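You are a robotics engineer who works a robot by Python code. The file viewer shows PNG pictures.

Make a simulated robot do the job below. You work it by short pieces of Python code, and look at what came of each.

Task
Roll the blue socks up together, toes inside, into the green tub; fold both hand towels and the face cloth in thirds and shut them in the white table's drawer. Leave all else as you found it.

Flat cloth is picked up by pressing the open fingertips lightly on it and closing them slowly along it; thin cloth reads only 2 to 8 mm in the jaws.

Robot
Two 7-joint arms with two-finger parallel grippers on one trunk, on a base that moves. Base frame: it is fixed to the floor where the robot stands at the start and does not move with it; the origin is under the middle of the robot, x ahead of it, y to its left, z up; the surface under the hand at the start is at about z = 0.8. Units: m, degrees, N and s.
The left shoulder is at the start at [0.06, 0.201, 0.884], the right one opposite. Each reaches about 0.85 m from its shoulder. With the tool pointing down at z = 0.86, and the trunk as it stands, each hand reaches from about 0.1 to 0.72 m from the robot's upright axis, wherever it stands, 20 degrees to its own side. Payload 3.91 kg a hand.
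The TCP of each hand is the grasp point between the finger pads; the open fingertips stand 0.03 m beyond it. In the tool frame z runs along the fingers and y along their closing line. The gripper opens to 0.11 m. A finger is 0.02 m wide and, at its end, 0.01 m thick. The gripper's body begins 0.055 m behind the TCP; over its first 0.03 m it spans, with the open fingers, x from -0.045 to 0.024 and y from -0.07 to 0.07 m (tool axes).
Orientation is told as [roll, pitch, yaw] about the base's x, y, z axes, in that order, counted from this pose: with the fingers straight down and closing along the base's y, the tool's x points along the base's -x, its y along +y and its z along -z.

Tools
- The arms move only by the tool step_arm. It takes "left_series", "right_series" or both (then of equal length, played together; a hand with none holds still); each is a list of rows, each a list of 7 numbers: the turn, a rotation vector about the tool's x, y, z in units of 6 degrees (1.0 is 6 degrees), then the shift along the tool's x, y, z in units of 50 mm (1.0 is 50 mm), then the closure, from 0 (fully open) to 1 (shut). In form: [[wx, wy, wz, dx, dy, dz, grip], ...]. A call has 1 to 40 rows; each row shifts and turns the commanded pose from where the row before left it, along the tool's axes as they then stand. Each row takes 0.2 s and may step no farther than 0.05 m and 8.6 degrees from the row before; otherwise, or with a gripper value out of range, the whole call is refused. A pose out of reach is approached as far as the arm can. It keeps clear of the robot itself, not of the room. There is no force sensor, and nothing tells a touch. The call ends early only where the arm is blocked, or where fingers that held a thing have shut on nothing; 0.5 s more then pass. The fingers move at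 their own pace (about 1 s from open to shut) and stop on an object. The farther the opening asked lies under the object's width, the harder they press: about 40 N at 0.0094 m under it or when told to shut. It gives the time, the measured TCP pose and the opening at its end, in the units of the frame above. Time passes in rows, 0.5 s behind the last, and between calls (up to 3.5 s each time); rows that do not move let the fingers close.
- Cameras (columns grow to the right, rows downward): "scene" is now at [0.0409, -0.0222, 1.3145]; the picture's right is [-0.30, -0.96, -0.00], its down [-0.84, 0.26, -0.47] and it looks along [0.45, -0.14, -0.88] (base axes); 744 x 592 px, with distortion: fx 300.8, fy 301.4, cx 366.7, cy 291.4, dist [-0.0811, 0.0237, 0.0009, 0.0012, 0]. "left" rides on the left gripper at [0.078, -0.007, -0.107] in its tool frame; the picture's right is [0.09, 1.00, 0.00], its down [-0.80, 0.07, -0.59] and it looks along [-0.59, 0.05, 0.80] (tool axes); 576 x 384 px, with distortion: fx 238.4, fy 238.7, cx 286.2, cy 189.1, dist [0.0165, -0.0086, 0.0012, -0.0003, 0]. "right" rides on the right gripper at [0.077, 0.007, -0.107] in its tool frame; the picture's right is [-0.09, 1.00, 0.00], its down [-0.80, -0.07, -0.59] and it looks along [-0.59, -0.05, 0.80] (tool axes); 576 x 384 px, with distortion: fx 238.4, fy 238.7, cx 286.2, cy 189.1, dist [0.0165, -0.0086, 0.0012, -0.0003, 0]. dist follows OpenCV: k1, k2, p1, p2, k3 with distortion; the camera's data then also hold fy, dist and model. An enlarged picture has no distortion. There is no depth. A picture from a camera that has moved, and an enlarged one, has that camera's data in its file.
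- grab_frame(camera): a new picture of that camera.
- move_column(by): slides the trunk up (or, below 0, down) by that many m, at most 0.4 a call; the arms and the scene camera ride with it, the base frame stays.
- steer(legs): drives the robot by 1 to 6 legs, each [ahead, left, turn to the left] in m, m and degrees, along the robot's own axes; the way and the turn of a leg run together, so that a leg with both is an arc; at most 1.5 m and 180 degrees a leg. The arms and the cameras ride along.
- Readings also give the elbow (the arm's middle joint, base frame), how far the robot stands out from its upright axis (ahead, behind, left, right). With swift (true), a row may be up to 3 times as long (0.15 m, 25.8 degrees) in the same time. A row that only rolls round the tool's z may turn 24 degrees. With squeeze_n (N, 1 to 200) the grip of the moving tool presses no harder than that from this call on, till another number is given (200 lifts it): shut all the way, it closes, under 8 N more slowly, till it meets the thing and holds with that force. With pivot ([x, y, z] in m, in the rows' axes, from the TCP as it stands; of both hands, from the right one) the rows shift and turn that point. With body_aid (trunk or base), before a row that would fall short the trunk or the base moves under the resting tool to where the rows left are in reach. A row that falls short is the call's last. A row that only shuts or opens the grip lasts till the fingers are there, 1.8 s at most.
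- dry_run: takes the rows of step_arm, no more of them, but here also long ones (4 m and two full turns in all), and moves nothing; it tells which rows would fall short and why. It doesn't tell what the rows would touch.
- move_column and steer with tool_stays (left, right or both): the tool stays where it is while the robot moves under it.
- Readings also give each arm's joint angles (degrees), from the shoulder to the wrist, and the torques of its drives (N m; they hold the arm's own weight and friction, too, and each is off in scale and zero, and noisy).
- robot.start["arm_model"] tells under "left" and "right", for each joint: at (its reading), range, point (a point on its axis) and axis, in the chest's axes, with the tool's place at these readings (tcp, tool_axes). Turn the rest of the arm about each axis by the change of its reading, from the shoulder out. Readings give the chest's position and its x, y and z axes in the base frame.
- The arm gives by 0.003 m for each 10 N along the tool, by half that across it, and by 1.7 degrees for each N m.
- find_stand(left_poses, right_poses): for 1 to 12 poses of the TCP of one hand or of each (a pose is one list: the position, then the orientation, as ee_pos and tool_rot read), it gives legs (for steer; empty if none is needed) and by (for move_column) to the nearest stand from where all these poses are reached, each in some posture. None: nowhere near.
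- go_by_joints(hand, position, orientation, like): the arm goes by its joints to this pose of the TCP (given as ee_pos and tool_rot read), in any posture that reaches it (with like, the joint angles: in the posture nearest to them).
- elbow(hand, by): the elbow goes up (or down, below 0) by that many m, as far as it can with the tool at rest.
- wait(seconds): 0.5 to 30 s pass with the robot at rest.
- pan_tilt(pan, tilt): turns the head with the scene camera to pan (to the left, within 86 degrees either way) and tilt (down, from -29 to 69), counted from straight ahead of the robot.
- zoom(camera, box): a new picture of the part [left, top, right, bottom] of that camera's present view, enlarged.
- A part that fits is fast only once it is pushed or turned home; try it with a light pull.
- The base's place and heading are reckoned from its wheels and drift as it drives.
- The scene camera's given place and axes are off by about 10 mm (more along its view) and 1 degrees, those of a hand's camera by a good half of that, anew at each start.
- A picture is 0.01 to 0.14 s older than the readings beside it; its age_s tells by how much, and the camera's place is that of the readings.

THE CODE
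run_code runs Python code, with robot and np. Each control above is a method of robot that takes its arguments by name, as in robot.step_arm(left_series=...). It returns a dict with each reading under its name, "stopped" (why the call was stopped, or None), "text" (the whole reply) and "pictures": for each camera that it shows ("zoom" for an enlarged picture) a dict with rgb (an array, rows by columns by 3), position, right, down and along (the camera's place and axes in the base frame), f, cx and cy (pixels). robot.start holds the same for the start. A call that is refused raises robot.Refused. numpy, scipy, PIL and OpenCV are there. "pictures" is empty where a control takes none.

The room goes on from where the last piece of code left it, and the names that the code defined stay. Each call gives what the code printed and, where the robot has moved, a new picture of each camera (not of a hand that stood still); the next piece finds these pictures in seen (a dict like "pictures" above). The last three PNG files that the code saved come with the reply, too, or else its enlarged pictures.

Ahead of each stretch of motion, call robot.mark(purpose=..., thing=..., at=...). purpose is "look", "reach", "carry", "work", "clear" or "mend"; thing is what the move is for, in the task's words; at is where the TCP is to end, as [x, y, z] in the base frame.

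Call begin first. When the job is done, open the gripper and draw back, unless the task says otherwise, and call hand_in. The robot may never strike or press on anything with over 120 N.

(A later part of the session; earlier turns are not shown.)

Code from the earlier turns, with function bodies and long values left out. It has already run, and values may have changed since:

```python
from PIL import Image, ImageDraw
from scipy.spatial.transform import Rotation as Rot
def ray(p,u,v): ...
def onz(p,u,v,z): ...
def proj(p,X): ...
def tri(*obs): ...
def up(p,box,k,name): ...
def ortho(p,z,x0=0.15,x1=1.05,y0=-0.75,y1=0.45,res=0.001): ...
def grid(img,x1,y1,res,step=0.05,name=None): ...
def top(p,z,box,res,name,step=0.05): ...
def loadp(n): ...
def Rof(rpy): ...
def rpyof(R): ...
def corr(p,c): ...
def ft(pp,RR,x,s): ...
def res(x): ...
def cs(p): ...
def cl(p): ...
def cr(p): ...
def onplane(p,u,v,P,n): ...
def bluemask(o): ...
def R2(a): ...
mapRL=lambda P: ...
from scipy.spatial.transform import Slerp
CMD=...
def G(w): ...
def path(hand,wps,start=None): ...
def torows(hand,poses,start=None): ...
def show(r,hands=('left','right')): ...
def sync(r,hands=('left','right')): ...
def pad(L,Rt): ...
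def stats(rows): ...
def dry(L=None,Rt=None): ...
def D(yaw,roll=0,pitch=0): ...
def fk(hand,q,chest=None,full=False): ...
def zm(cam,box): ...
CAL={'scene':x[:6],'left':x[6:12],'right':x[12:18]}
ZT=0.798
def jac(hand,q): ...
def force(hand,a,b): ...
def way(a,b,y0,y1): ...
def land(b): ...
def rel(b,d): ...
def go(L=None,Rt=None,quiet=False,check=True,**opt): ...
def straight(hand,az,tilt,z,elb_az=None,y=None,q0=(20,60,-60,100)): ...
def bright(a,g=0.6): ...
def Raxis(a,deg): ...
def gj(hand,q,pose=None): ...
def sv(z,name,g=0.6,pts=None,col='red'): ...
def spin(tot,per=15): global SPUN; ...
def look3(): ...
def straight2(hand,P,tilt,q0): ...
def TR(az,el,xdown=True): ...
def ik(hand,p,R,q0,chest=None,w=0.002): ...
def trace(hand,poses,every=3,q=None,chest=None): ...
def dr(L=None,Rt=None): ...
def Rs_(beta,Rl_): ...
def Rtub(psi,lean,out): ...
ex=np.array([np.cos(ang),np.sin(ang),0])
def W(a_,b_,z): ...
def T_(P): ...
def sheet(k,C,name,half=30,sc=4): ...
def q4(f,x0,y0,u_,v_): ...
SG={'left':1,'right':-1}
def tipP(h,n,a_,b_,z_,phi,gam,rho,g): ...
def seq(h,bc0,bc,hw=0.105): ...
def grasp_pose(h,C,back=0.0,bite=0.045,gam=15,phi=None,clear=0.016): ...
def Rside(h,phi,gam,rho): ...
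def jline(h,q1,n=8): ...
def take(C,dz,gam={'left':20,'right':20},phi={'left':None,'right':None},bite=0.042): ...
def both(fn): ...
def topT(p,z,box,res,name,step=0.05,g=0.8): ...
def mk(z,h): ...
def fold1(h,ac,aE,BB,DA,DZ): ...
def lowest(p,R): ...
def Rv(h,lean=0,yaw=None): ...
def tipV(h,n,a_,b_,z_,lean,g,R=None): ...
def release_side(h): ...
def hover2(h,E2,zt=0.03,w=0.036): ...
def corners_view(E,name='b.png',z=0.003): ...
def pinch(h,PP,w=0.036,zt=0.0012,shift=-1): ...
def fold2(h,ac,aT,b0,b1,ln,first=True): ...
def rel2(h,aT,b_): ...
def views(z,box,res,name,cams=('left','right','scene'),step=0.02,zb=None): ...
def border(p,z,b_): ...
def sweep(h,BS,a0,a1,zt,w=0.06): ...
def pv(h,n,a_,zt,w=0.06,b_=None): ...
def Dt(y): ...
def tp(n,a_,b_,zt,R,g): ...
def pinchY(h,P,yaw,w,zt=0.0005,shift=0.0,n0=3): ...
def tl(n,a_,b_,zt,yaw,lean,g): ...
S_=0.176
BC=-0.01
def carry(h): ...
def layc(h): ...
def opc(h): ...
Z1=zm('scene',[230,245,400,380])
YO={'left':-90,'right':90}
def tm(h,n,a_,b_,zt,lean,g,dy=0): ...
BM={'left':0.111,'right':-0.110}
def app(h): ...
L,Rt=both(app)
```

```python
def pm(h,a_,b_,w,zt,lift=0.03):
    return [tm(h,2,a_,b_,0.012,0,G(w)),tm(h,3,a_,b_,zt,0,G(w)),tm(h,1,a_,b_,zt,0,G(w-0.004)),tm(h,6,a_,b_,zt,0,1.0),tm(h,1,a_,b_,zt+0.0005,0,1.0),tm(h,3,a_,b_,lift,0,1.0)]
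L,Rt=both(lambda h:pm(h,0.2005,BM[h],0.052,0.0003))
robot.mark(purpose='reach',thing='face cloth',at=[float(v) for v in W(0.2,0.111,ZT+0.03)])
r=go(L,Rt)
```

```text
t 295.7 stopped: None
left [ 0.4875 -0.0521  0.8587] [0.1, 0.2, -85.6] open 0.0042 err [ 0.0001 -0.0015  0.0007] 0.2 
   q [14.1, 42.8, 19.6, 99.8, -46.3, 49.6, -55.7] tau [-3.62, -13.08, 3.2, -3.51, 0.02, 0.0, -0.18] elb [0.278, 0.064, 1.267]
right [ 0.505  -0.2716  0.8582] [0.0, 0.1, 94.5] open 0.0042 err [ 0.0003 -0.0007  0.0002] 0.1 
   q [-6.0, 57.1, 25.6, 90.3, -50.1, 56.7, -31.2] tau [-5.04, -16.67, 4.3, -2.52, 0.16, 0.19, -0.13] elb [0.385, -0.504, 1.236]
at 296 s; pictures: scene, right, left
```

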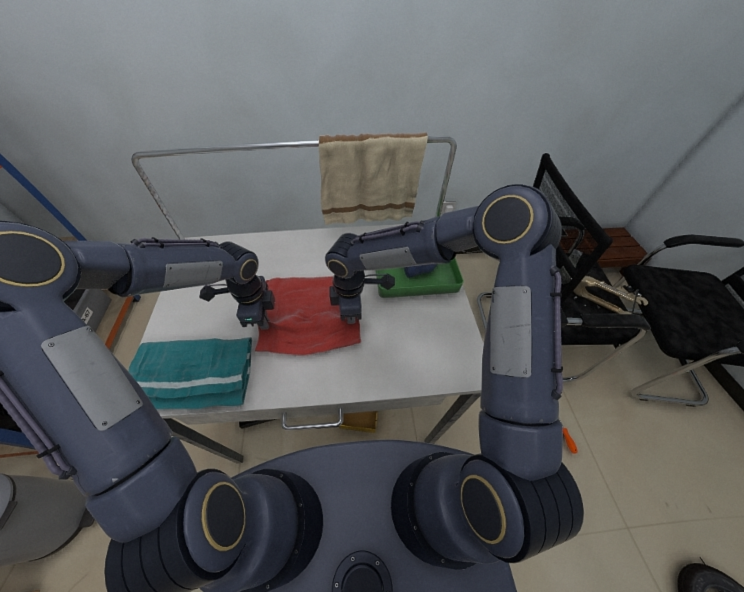

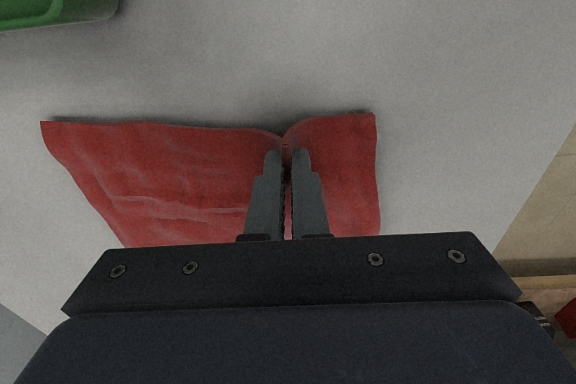

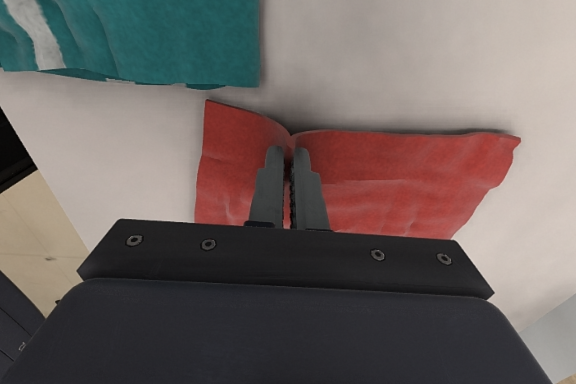

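```python
pl=corr(seen['left'],CAL['left']);pr=corr(seen['right'],CAL['right'])
for p,us in((pl,[(205,99),(520,138)]),(pr,[(375,113),(41,121)])): print([T_(onz(p,*u,ZT+0.004)).round(3) for u in us])
A1=zm('left',[228,100,348,220]);A2=zm('right',[228,100,348,220])
Image.fromarray(np.hstack([bright(A1['rgb'],0.6),bright(A2['rgb'],0.6)])).save('a.png')
HS=0.1115;BR=-0.305
def mc(h):
    s=SG[h]
    return [tm(h,6,0.18,-0.04+s*HS,0.15,3,1),tm(h,5,0.12,-0.17+s*HS,0.205,10,1),tm(h,6,0.045,BR+s*HS,0.20,12,1)]
def m1(h):
    s=SG[h];b=BR+s*HS
    return [tm(h,3,0.06,b,0.165,12,1),tm(h,4,0.11,b,0.13,10,1),tm(h,4,0.15,b,0.095,8,1),tm(h,2,0.158,b,0.08,8,1)]
def m2(h):
    s=SG[h];b=BR+s*HS
    return [tm(h,3,0.14,b,0.066,14,1),tm(h,3,0.11,b,0.052,22,1),tm(h,4,0.075,b,0.014,32,1)]
L,Rt=both(lambda h:mc(h)+m1(h)+m2(h));dr(L,Rt);ql=trace('left',L);qr=trace('right',Rt)
```

```text
[array([0.141, 0.138, 0.802]), array([0.37 , 0.129, 0.802])]
[array([ 0.141, -0.131,  0.802]), array([ 0.368, -0.144,  0.802])]
L (40, np.float64(0.0357), np.float64(2.67)) R (40, np.float64(0.0357), np.float64(2.67)) every row is in reach
3 [ 0.482 -0.063  0.926] [ 13.  35.  24. 100. -41.  56. -57.] 0.0 [0.24 0.06 1.3 ]
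6 [ 0.468 -0.092  0.978] [  9.  29.  27. 102. -38.  61. -54.] 0.0 [0.22 0.05 1.32]
9 [ 0.439 -0.166  1.02 ] [ -1.  24.  30. 106. -38.  63. -41.] 0.0 [0.2  0.02 1.34]
12 [ 0.403 -0.254  1.032] [-15.  27.  32. 107. -40.  64. -24.] 0.0 [ 0.21 -0.01  1.35]
15 [ 0.362 -0.342  1.03 ] [-29.  35.  33. 104. -42.  66.  -8.] 0.0 [ 0.23 -0.07  1.35]
18 [ 0.352 -0.367  1.02 ] [-33.  38.  32. 103. -44.  66.  -4.] 0.0 [ 0.24 -0.09  1.34]
21 [ 0.375 -0.365  0.983] [-32.  42.  30. 103. -47.  61.  -4.] 0.0 [ 0.26 -0.1   1.33]
24 [ 0.416 -0.362  0.958] [-28.  48.  28.  98. -49.  60.  -9.] 0.0 [ 0.29 -0.1   1.31]
27 [ 0.449 -0.359  0.931] [-26.  53.  26.  92. -50.  59. -13.] 0.0 [ 0.31 -0.11  1.28]
30 [ 0.465 -0.358  0.908] [-24.  56.  25.  90. -51.  57. -15.] 0.0 [ 0.33 -0.11  1.27]
33 [ 0.444 -0.359  0.893] [-29.  55.  21.  98. -59.  50.  -3.] 0.0 [ 0.31 -0.13  1.28]
36 [ 0.41  -0.362  0.878] [-38.  54.  15. 108. -71.  44.  16.] 0.0 [ 0.29 -0.16  1.3 ]
39 [ 0.38  -0.365  0.85 ] [-47.  58.  10. 114. -87.  43.  40.] 0.0 [ 0.27 -0.21  1.29]
3 [ 0.499 -0.284  0.926] [ -5.  48.  29.  92. -46.  62. -34.] 0.0 [ 0.36 -0.53  1.27]
6 [ 0.486 -0.314  0.978] [ -2.  39.  32.  97. -43.  65. -36.] 0.0 [ 0.32 -0.56  1.3 ]
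9 [ 0.457 -0.389  1.02 ] [  7.  22.  35. 108. -38.  62. -45.] 0.0 [ 0.24 -0.6   1.34]
12 [ 0.42  -0.476  1.032] [ 20.   4.  31. 118. -29.  55. -64.] 0.0 [ 0.13 -0.61  1.37]
15 [ 0.38  -0.564  1.03 ] [ 27.  -9.  18. 124. -19.  51. -90.] 0.0 [ 0.06 -0.59  1.38]
18 [ 0.37  -0.589  1.02 ] [ 29. -10.  13. 126. -18.  48. -98.] 0.0 [ 0.06 -0.58  1.38]
21 [ 0.392 -0.587  0.983] [ 29.  -2.  14. 125. -23.  41. -92.] 0.0 [ 0.1  -0.6   1.37]
24 [ 0.433 -0.584  0.958] [ 27.   9.  14. 119. -30.  40. -85.] 0.0 [ 0.16 -0.62  1.36]
27 [ 0.467 -0.581  0.931] [ 25.  18.  12. 114. -34.  40. -81.] 0.0 [ 0.21 -0.63  1.34]
30 [ 0.482 -0.58   0.908] [ 24.  23.  11. 111. -36.  38. -79.] 0.0 [ 0.24 -0.64  1.33]
33 [ 0.461 -0.582  0.893] [ 25.  20.   8. 120. -42.  25. -75.] 0.0 [ 0.22 -0.64  1.33]
36 [ 0.427 -0.584  0.878] [ 12.  18. -13. 131. -57.   5. -62.] 0.0 [ 0.21 -0.61  1.35]
39 [ 0.397 -0.587  0.85 ] [ -3.  27. -41. 140. -42. -24. -79.] 0.0 [ 0.26 -0.57  1.34]
at 296 s; pictures: scene, a.png
```

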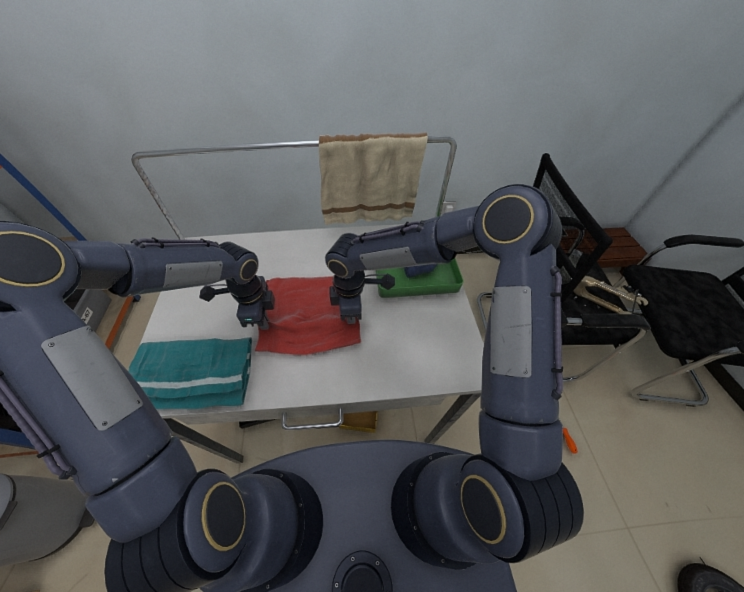

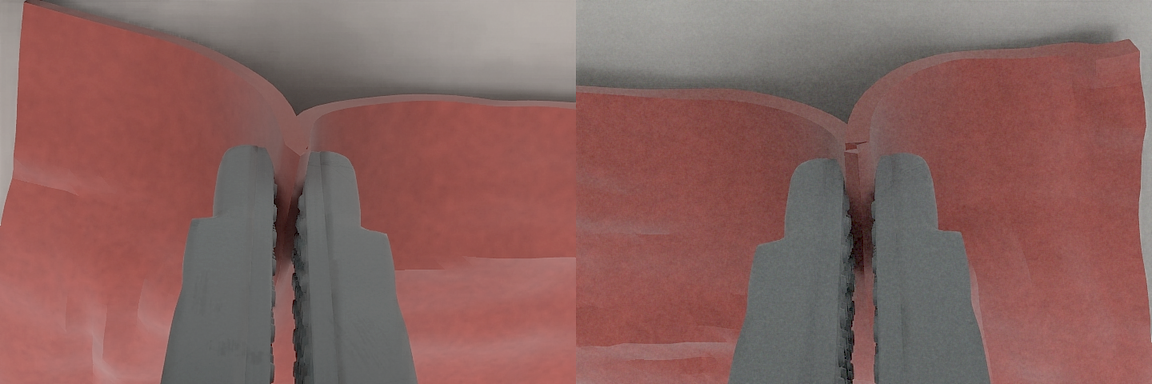

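```python
def mc(h):
    s=SG[h]
    return [tm(h,6,0.185,-0.035+s*HS,0.16,3,1),tm(h,5,0.115,-0.16+s*HS,0.225,8,1),tm(h,7,0.015,BR+s*HS,0.205,10,1)]
def m1(h):
    s=SG[h];b=BR+s*HS
    return [tm(h,4,0.045,b,0.172,10,1),tm(h,4,0.10,b,0.14,8,1),tm(h,4,0.145,b,0.105,5,1),tm(h,3,0.155,b,0.088,4,1)]
L,Rt=both(lambda h:mc(h)+m1(h))
robot.mark(purpose='work',thing='face cloth',at=[float(v) for v in L[-1][0]])
r=go(L,Rt)
Z1=zm('scene',[350,290,500,410]);topT(Z1,ZT+0.003,(-0.02,0.25,-0.47,-0.13),0.0005,'a.png',step=0.02);sv(Z1,'b.png',0.7)
```

```text
t 303.9 stopped: None
left [ 0.4627 -0.3591  0.916 ] [4.1, 0.2, -85.4] open 0.0042 err [-0.0011 -0.0012  0.0001] 0.2 
   q [-22.8, 56.7, 27.2, 87.7, -47.8, 61.1, -18.0] tau [-3.46, -14.59, 3.52, -4.09, -0.09, -0.08, -0.16] elb [0.33, -0.109, 1.266]
right [ 0.4815 -0.5814  0.9155] [-4.1, -0.3, 94.5] open 0.0042 err [ 0.0002 -0.0012 -0.0004] 0.3 
   q [26.9, 23.8, 15.9, 108.4, -35.8, 45.4, -78.4] tau [-3.87, -12.34, 2.59, -3.12, -0.02, -0.06, -0.05] elb [0.235, -0.646, 1.323]
at 304 s; pictures: scene, right, left, a.png, b.png
```

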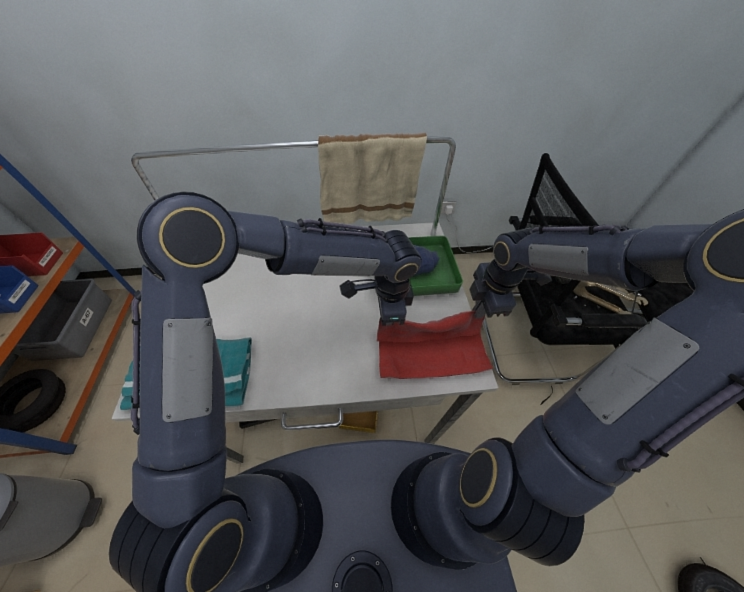

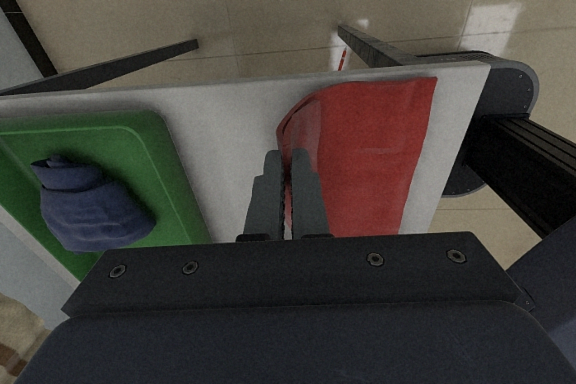

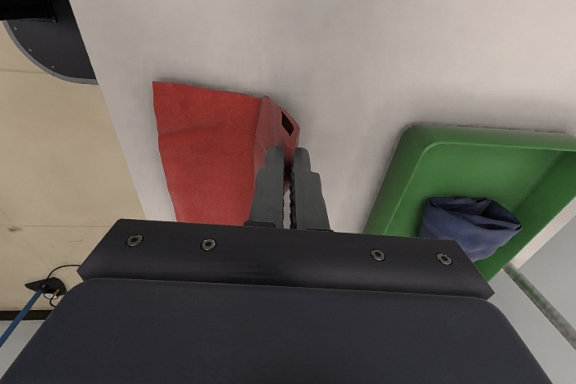

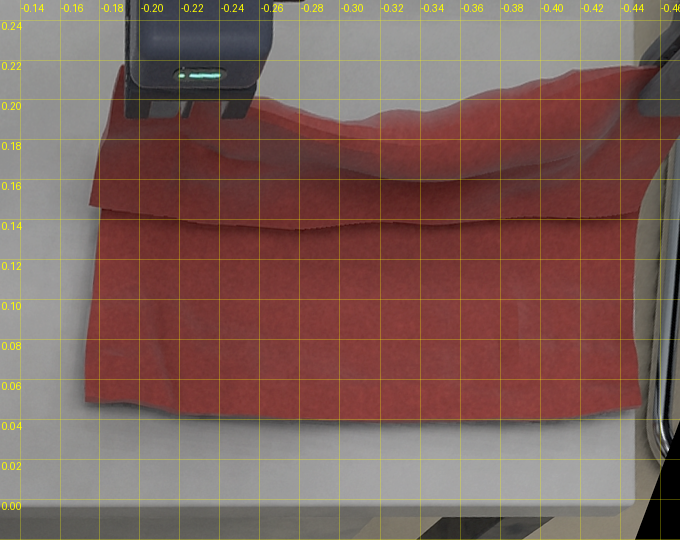

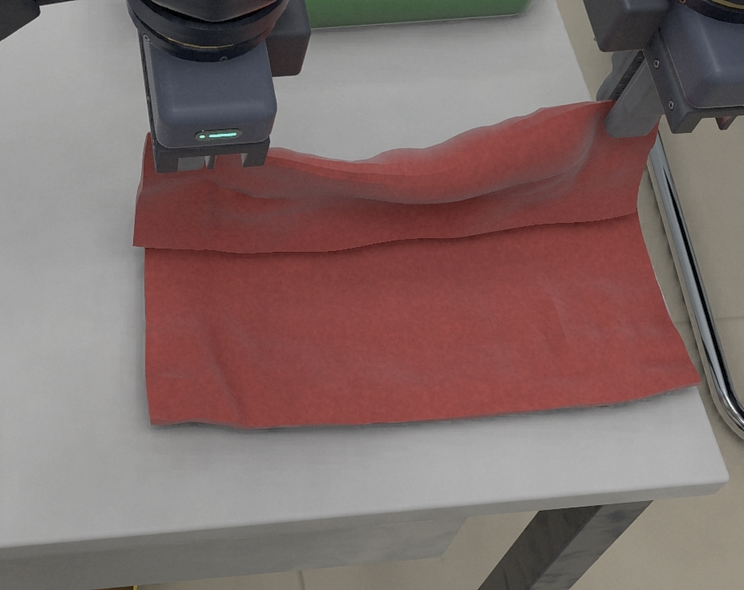

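```python
BM={'left':-0.182,'right':-0.421}
L,Rt=both(lambda h:[tm(h,3,0.143,BM[h],0.088,6,1),tm(h,4,0.10,BM[h],0.074,12,1)])
robot.mark(purpose='work',thing='face cloth',at=[float(v) for v in W(0.058,-0.182,ZT+0.04)])
r=go(L,Rt)
Z1=zm('scene',[350,290,500,410]);sv(Z1,'b.png',0.7)
A1=zm('left',[170,40,410,200]);A2=zm('right',[170,40,410,200])
Image.fromarray(np.hstack([bright(A1['rgb'],0.6),bright(A2['rgb'],0.6)])).save('a.png')
```

```text
t 305.8 stopped: None
left [ 0.4039 -0.3521  0.9014] [12.0, 0.2, -85.5] open 0.0042 err [-0.0001 -0.001   0.0001] 0.2 
   q [-29.8, 50.7, 22.3, 104.9, -56.9, 49.8, -0.2] tau [-2.6, -12.26, 3.06, -4.03, -0.23, 0.08, -0.2] elb [0.298, -0.121, 1.3]
right [ 0.4223 -0.59    0.9015] [-11.9, 0.0, 94.4] open 0.0042 err [-0.0004 -0.0007  0.0002] 0.1 
   q [31.2, 14.9, 12.6, 125.4, -41.2, 27.3, -76.4] tau [-2.68, -9.9, 2.21, -3.16, 0.06, -0.18, -0.12] elb [0.188, -0.64, 1.345]
at 306 s; pictures: scene, right, left, b.png, a.png
```

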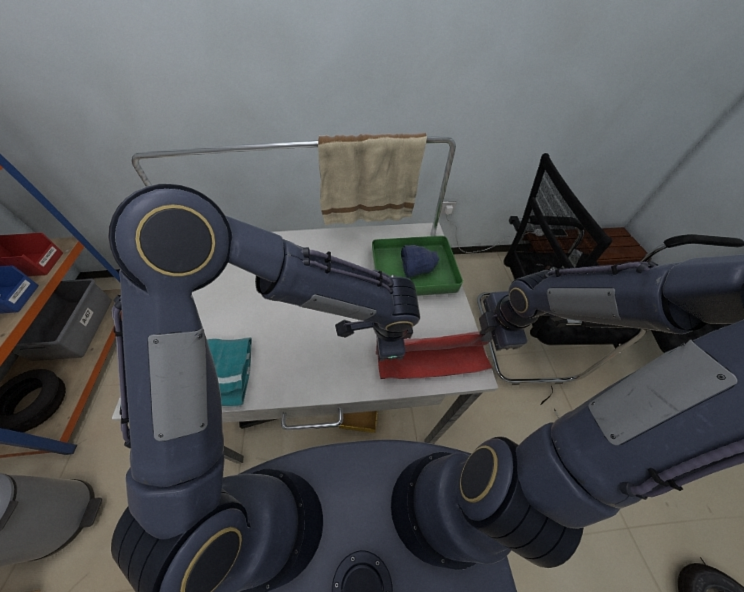

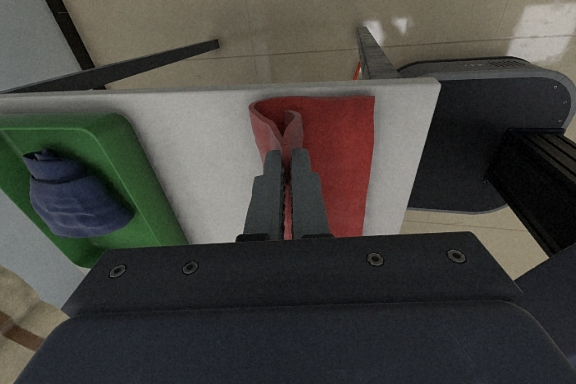

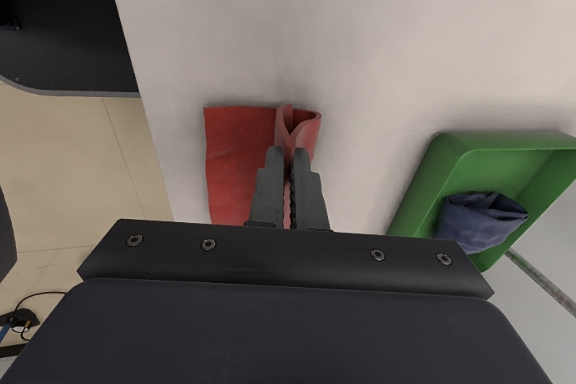

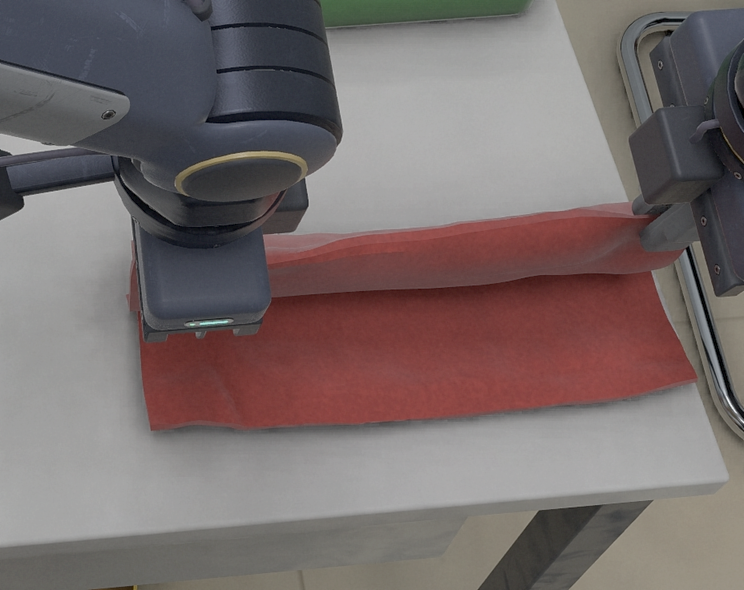

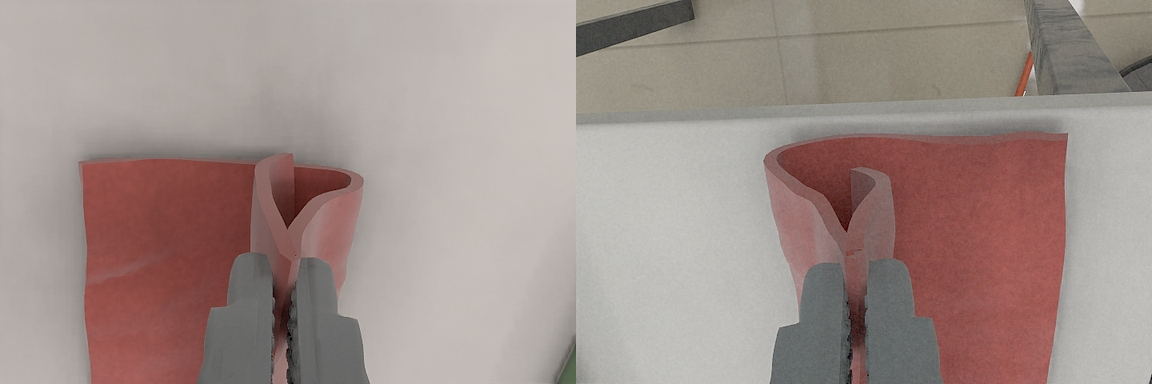

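```python
BM={'left':-0.183,'right':-0.421}
L,Rt=both(lambda h:[tm(h,2,0.085,BM[h],0.062,15,1),tm(h,3,0.065,BM[h],0.038,19,1),tm(h,4,0.054,BM[h],0.015,21,1),tm(h,3,0.051,BM[h],0.017,21,G(0.022)),tm(h,4,0.046,BM[h],0.05,12,G(0.03))])
dr(L,Rt);trace('right',Rt)
r=go(L,Rt)
Z1=zm('scene',[350,290,500,410]);sv(Z1,'b.png',0.7)
A1=zm('left',[170,40,410,200]);A2=zm('right',[170,40,410,200])
Image.fromarray(np.hstack([bright(A1['rgb'],0.6),bright(A2['rgb'],0.6)])).save('a.png')
```

```text
L (16, np.float64(0.0125), np.float64(2.25)) R (16, np.float64(0.0125), np.float64(2.25)) every row is in reach
3 [ 0.398 -0.591  0.881] [ 29.  15.   5. 133. -53.  15. -68.] 0.0 [ 0.19 -0.64  1.35]
6 [ 0.38  -0.593  0.857] [  0.  21. -33. 138. -60.  -5. -62.] 0.0 [ 0.23 -0.59  1.35]
9 [ 0.372 -0.593  0.841] [ -5.  27. -42. 140. -52. -15. -69.] 0.0 [ 0.26 -0.57  1.34]
12 [ 0.369 -0.594  0.843] [ -5.  26. -43. 140. -53. -15. -69.] 0.0 [ 0.26 -0.57  1.34]
15 [ 0.369 -0.594  0.865] [ -26.   28.  -63.  137. -110.  -16.   -7.] 0.0 [ 0.25 -0.52  1.36]
t 310.0 stopped: None
left [ 0.3501 -0.3577  0.8772] [12.0, 0.3, -85.7] open 0.0311 err [-0.0001 -0.0014 -0.0001] 0.4 
   q [-35.0, 51.8, 21.5, 112.7, -61.5, 45.7, 12.2] tau [-2.15, -11.49, 2.42, -3.44, -0.16, 0.03, -0.18] elb [0.29, -0.144, 1.302]
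right [ 0.3688 -0.5945  0.8778] [-12.0, 0.0, 94.4] open 0.0302 err [-0.0001 -0.0009  0.0005] 0.1 
   q [34.2, 12.7, 8.6, 135.3, -50.5, 18.4, -71.4] tau [-2.44, -8.78, 1.22, -1.72, 0.01, -0.28, -0.07] elb [0.174, -0.639, 1.349]
at 310 s; pictures: scene, right, left, b.png, a.png
```

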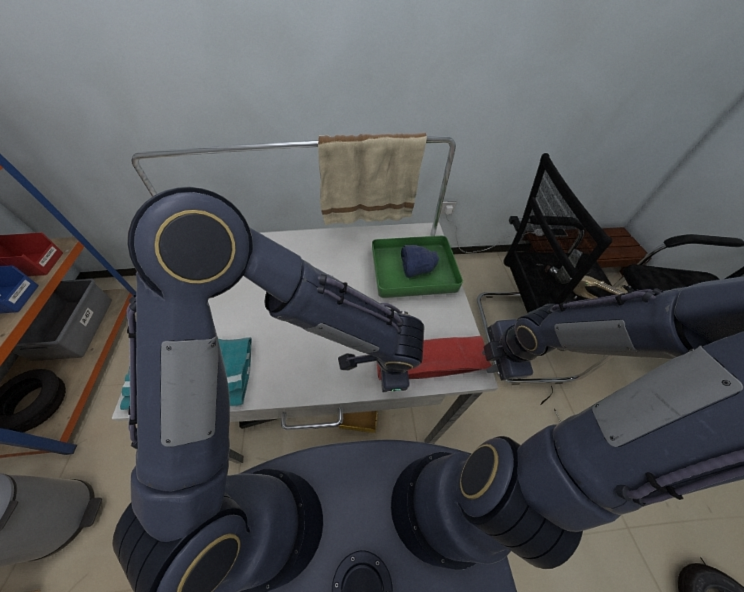

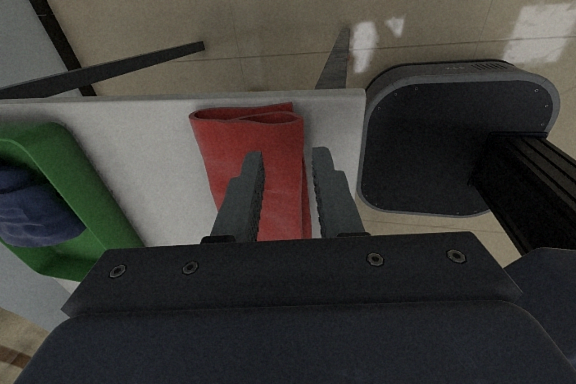

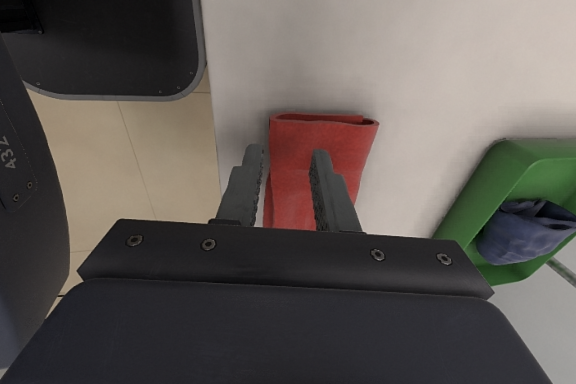

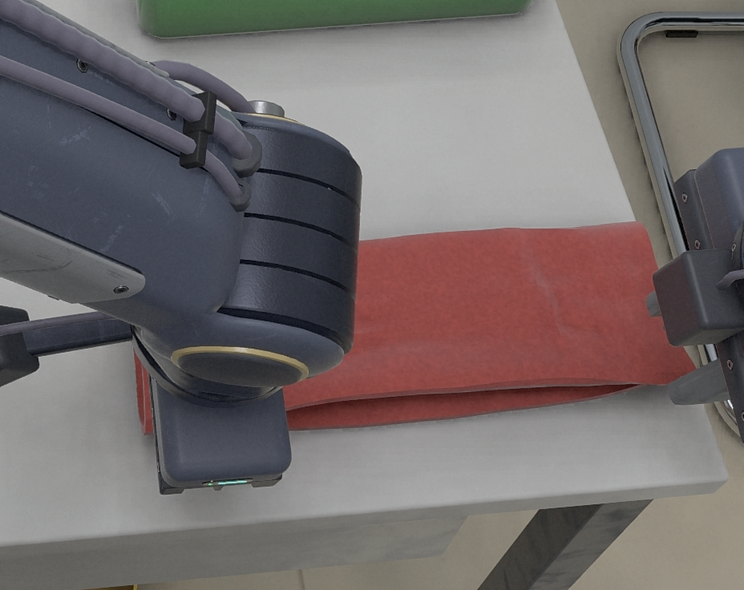

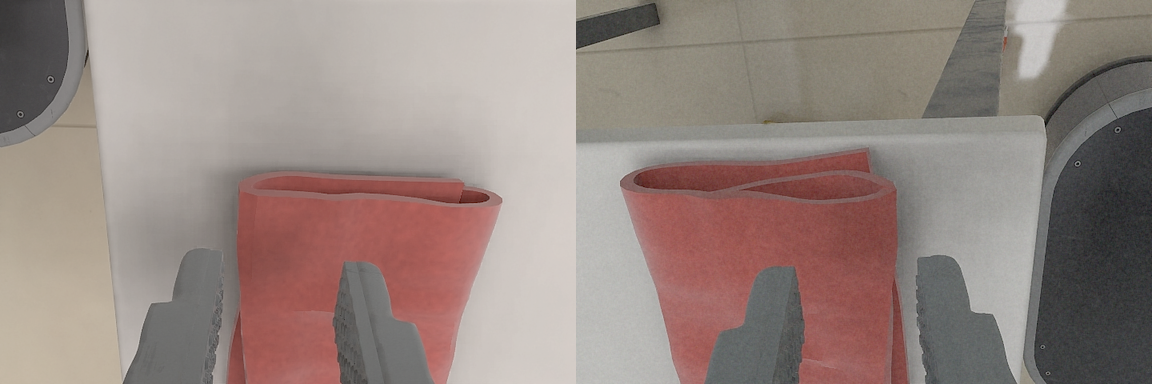

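```python
Zb=zm('scene',[300,120,450,240]);
CB={'left':np.array([0.518,-0.054,0.880]),'right':np.array([0.516,-0.324,0.893])}
sv(Zb,'a.png',0.7,pts=[W(*CB['left']),W(*CB['right']),W(0.535,0.41,1.1),W(0.535,-0.41,1.1),W(0.535,-0.41,0.9),W(0.535,-0.2,1.128)])
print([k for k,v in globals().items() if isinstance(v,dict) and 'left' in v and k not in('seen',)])
for k in ['C','CT','CC','Q','QQ','DZ','DA','BB']:
    if k in globals(): print(k,globals()[k])
```

```text
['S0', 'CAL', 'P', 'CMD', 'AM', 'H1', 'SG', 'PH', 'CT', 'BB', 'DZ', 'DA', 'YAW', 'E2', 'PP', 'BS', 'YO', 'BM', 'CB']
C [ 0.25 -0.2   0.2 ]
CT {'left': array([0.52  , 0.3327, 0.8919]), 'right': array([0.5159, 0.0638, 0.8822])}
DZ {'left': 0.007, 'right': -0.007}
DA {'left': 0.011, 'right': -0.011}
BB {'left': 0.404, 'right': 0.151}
at 310 s; pictures: a.png
```

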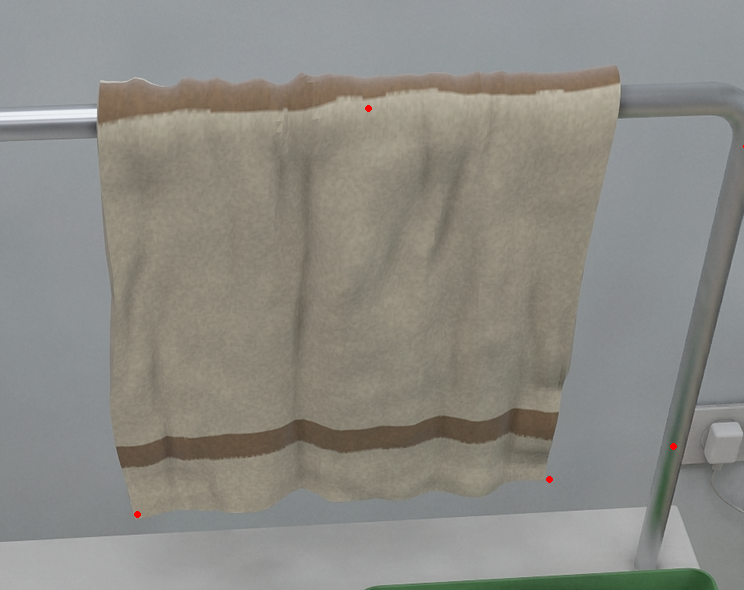

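```python
GAM={'left':22,'right':32};PHI={'left':35,'right':33}
def appB(h):
    s=SG[h];pg,Rg,w,Pin,out=grasp_pose(h,CB[h],back=0.075,bite=0.042,gam=GAM[h],phi=PHI[h],clear=0.018)
    p0,R0,_=CMD[h];sl=Slerp([0,1],Rot.from_matrix([R0,Rg]))
    t0=T_(p0);t1=T_(pg)
    mid=W(t0[0]*0.55+t1[0]*0.45,t0[1]*0.35+t1[1]*0.65,1.0 if h=='right' else 0.975)
    first=W(t0[0]*0.88+t1[0]*0.12,t0[1]*0.8+t1[1]*0.2,0.935)
    return [(4,first,sl(0.14).as_matrix(),G(0.035)),(6,mid,sl(0.5).as_matrix(),G(0.045)),(10,pg,Rg,G(w))]
L,Rt=both(appB);dr(L,Rt);ql=trace('left',L);qr=trace('right',Rt)
for h,P_ in(('left',L),('right',Rt)):
    print(h,[ (T_(p)[:2].round(2).tolist(),round(lowest(p,R),3)) for p,R,g in P_[::2]+[P_[-1]]])
```

```text
L (20, np.float64(0.0291), np.float64(4.88)) R (20, np.float64(0.0282), np.float64(4.55)) every row is in reach
3 [ 0.383 -0.33   0.924] [-27.  42.  23. 115. -59.  42.   8.] 0.0 [ 0.27 -0.09  1.33]
6 [ 0.434 -0.293  0.954] [-17.  34.  23. 116. -59.  32.   5.] 0.0 [ 0.25 -0.03  1.33]
9 [ 0.504 -0.247  0.973] [ -4.  33.  23. 112. -57.  21.  -1.] 0.0 [0.24 0.01 1.33]
12 [ 0.57  -0.216  0.974] [  5.  37.  24. 105. -56.  11.  -3.] 0.0 [0.26 0.03 1.3 ]
15 [ 0.636 -0.189  0.967] [ 13.  45.  27.  96. -55.   4.  -4.] 0.0 [0.29 0.06 1.26]
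18 [ 0.703 -0.169  0.949] [ 18.  56.  32.  84. -56.  -2.  -5.] 0.0 [0.32 0.08 1.2 ]
3 [ 0.403 -0.581  0.922] [ 40.   9.  19. 128. -26.  27. -87.] 0.0 [ 0.15 -0.64  1.36]
6 [ 0.456 -0.563  0.963] [ 40.  10.  24. 119. -11.  33. -89.] 0.0 [ 0.16 -0.64  1.35]
9 [ 0.528 -0.541  0.997] [ 38.  16.  26. 107.  -3.  36. -82.] 0.0 [ 0.19 -0.65  1.34]
12 [ 0.596 -0.524  1.   ] [ 35.  26.  27.  97.   1.  33. -77.] 0.0 [ 0.24 -0.67  1.31]
15 [ 0.663 -0.51   0.995] [ 33.  36.  27.  86.   5.  29. -73.] 0.0 [ 0.28 -0.67  1.28]
18 [ 0.731 -0.499  0.979] [ 31.  47.  29.  74.   8.  25. -71.] 0.0 [ 0.33 -0.67  1.23]
left [([0.05, -0.18], np.float64(0.134)), ([0.07, -0.16], np.float64(0.159)), ([0.11, -0.14], np.float64(0.174)), ([0.15, -0.11], np.float64(0.185)), ([0.2, -0.09], np.float64(0.19)), ([0.25, -0.07], np.float64(0.178)), ([0.29, -0.05], np.float64(0.161)), ([0.34, -0.04], np.float64(0.14)), ([0.38, -0.03], np.float64(0.117)), ([0.43, -0.02], np.float64(0.088)), ([0.45, -0.02], np.float64(0.072))]
right [([0.05, -0.42], np.float64(0.132)), ([0.07, -0.41], np.float64(0.158)), ([0.11, -0.4], np.float64(0.18)), ([0.15, -0.39], np.float64(0.203)), ([0.2, -0.38], np.float64(0.219)), ([0.25, -0.37], np.float64(0.216)), ([0.29, -0.37], np.float64(0.202)), ([0.34, -0.36], np.float64(0.186)), ([0.39, -0.36], np.float64(0.166)), ([0.43, -0.35], np.float64(0.14)), ([0.45, -0.35], np.float64(0.124))]
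at 310 s; pictures: scene
```

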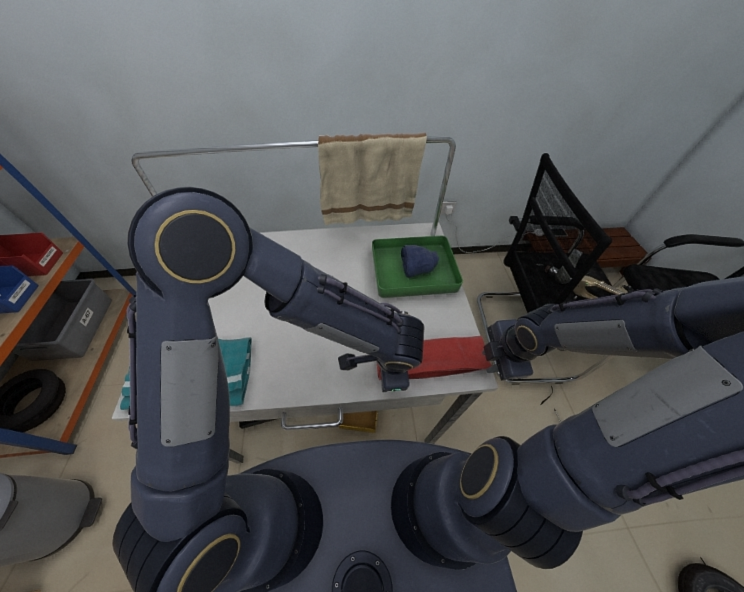

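```python
robot.mark(purpose='reach',thing='beige hand towel',at=[float(v) for v in L[-1][0]])
r=go(L,Rt)
pl=corr(seen['left'],CAL['left']) if False else corr(robot.grab_frame(camera='left')['pictures']['left'],CAL['left'])
pr=corr(robot.grab_frame(camera='right')['pictures']['right'],CAL['right'])
A1=zm('left',[130,40,440,247]);A2=zm('right',[130,40,440,247])
sv(A1,'a.png',0.7,pts=[W(*CB['left'])]);sv(A2,'b.png',0.7,pts=[W(*CB['right'])])
```

```text
t 315.3 stopped: None
left [ 0.7473 -0.1609  0.9299] [-0.2, -67.9, -30.4] open 0.051 err [-0.0003 -0.0007  0.0006] 0.2 
   q [20.5, 65.6, 36.5, 74.9, -54.7, -4.5, -7.8] tau [-5.34, -17.05, 5.55, -3.0, -0.05, -1.11, -0.13] elb [0.342, 0.081, 1.148]
right [ 0.7763 -0.4955  0.9587] [0.0, -58.2, 37.6] open 0.0524 err [ 0.     -0.0024  0.0001] 0.2 
   q [30.7, 55.2, 31.4, 65.8, 10.9, 23.1, -71.5] tau [-6.71, -18.85, 5.04, -3.81, 0.39, -0.3, -0.03] elb [0.355, -0.671, 1.187]
at 315 s; pictures: scene, right, left, a.png, b.png
```

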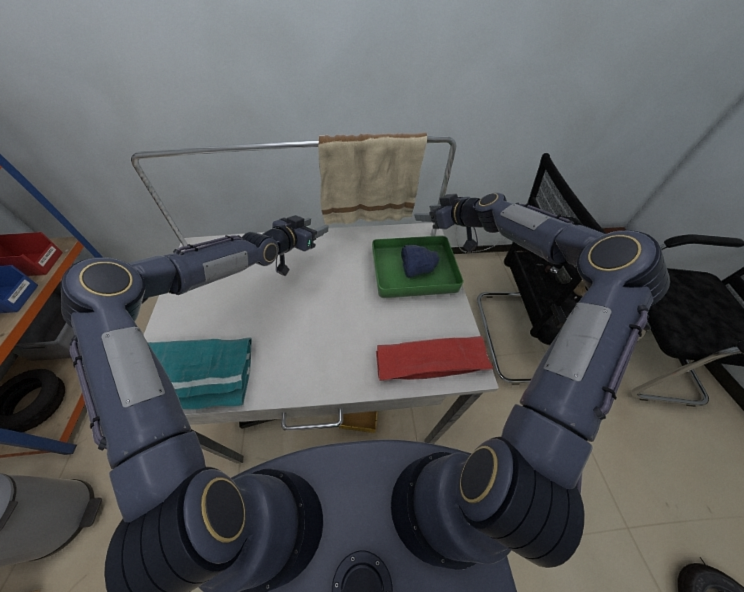

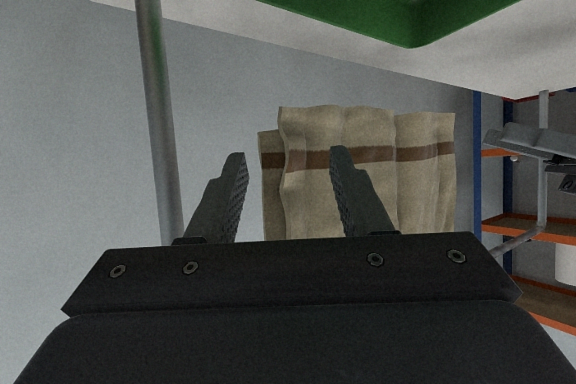

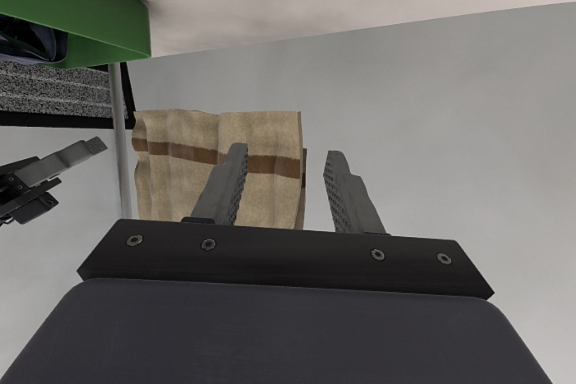

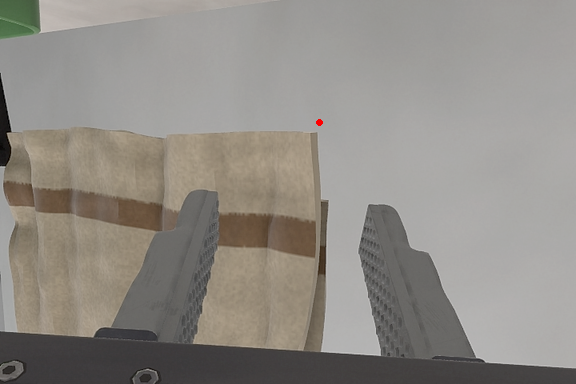

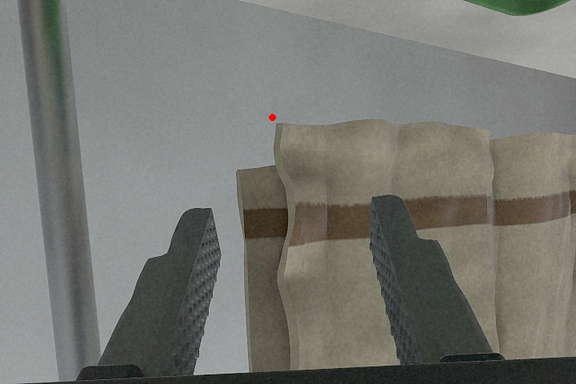

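```python
XL,e=tri((A1,313,132),(Zb,137,516),(pr,455,113));print('L',T_(XL).round(4),e)
XL2,e=tri((A1,313,132),(pr,455,113));print('L',T_(XL2).round(4),e)
XR,e=tri((A2,278,124),(Zb,548,479),(A1,8,133));print('R',T_(XR).round(4),e)
XR2,e=tri((A2,278,124),(A1,8,133));print('R',T_(XR2).round(4),e)
for aa in(0.545,0.555,0.565): print(aa,T_(onplane(A1,325,200,W(aa,0,0),ex)).round(3),T_(onplane(A2,238,170,W(aa,0,0),ex)).round(3))
CB={'left':T_(XL),'right':T_(XR)}
for h in CB:
    pg,Rg,w,Pin,out=grasp_pose(h,CB[h],gam=GAM[h],phi=PHI[h],bite=0.042,clear=0.018)
    print(h,'inner tip',T_(Pin).round(3),'outer tip',T_(Pin+out*w).round(3),w)
Zf=zm('scene',[100,290,520,430]);topT(Zf,ZT+0.008,(-0.03,0.25,-0.5,0.5),0.0008,'a.png')
```

```text
L [ 0.5118 -0.0537  0.8845] [0.0006, 0.0007, 0.0002]
L [ 0.512  -0.0531  0.8846] [0.0001, 0.0001]
R [ 0.514  -0.3226  0.8947] [0.0014, 0.0004, 0.0017]
R [ 0.5137 -0.3229  0.8946] [0.0015, 0.0015]
0.545 [ 0.545 -0.062  0.916] [ 0.545 -0.329  0.91 ]
0.555 [ 0.555 -0.068  0.916] [ 0.555 -0.325  0.909]
0.565 [ 0.565 -0.073  0.917] [ 0.565 -0.32   0.907]
left inner tip [ 0.51  -0.096  0.895] outer tip [ 0.54  -0.053  0.895] 0.05240438586013765
right inner tip [ 0.512 -0.281  0.905] outer tip [ 0.541 -0.325  0.905] 0.05322416385370782
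at 315 s; pictures: a.png
```

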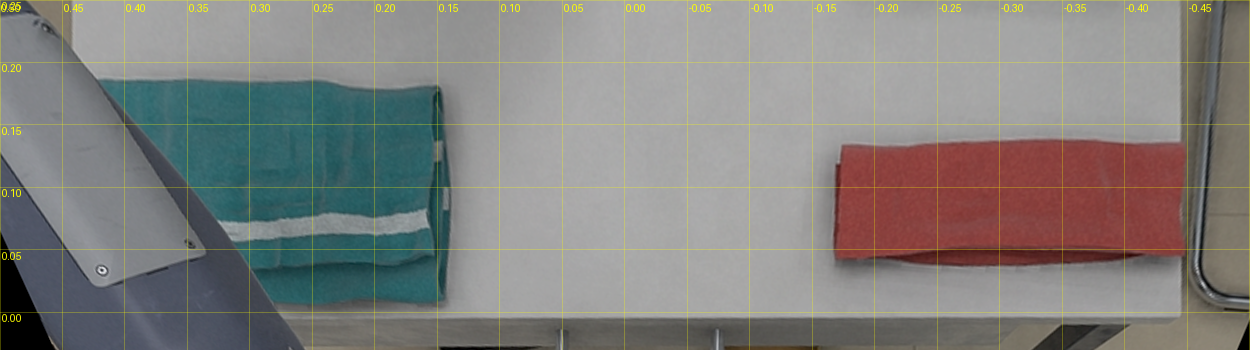

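```python
P=take(CB,{'left':0.004,'right':0.002},gam=GAM,phi=PHI,bite=0.042)
for h in P: print(h,[round(lowest(p,R),3) for p,R,g in P[h][::3]])
robot.mark(purpose='reach',thing='beige hand towel',at=[float(v) for v in P['left'][-1][0]])
r=go(P['left'],P['right'])
A1=zm('left',[190,80,390,213]);A2=zm('right',[190,80,390,213])
Image.fromarray(np.hstack([bright(A1['rgb'],0.6),bright(A2['rgb'],0.6)])).save('a.png')
```

```text
left [np.float64(0.072), np.float64(0.066), np.float64(0.053), np.float64(0.053), np.float64(0.053)]
right [np.float64(0.119), np.float64(0.102), np.float64(0.088), np.float64(0.088), np.float64(0.088)]
t 319.5 stopped: None
left [ 0.792  -0.2138  0.9104] [0.3, -68.0, -31.1] open 0.0028 err [-0.0001 -0.0024  0.0006] 0.3 
   q [12.6, 75.5, 37.5, 60.3, -55.9, -0.7, -8.3] tau [-6.01, -18.49, 5.0, -2.87, 0.06, -1.14, -0.1] elb [0.378, 0.031, 1.109]
right [ 0.8134 -0.4407  0.9227] [0.4, -57.9, 37.1] open 0.0025 err [ 0.0001 -0.0023  0.0001] 0.2 
   q [22.1, 64.3, 27.4, 55.8, 9.4, 21.3, -68.0] tau [-6.83, -20.31, 4.6, -3.63, 0.39, -0.35, -0.04] elb [0.395, -0.627, 1.152]
at 320 s; pictures: scene, right, left, a.png
```

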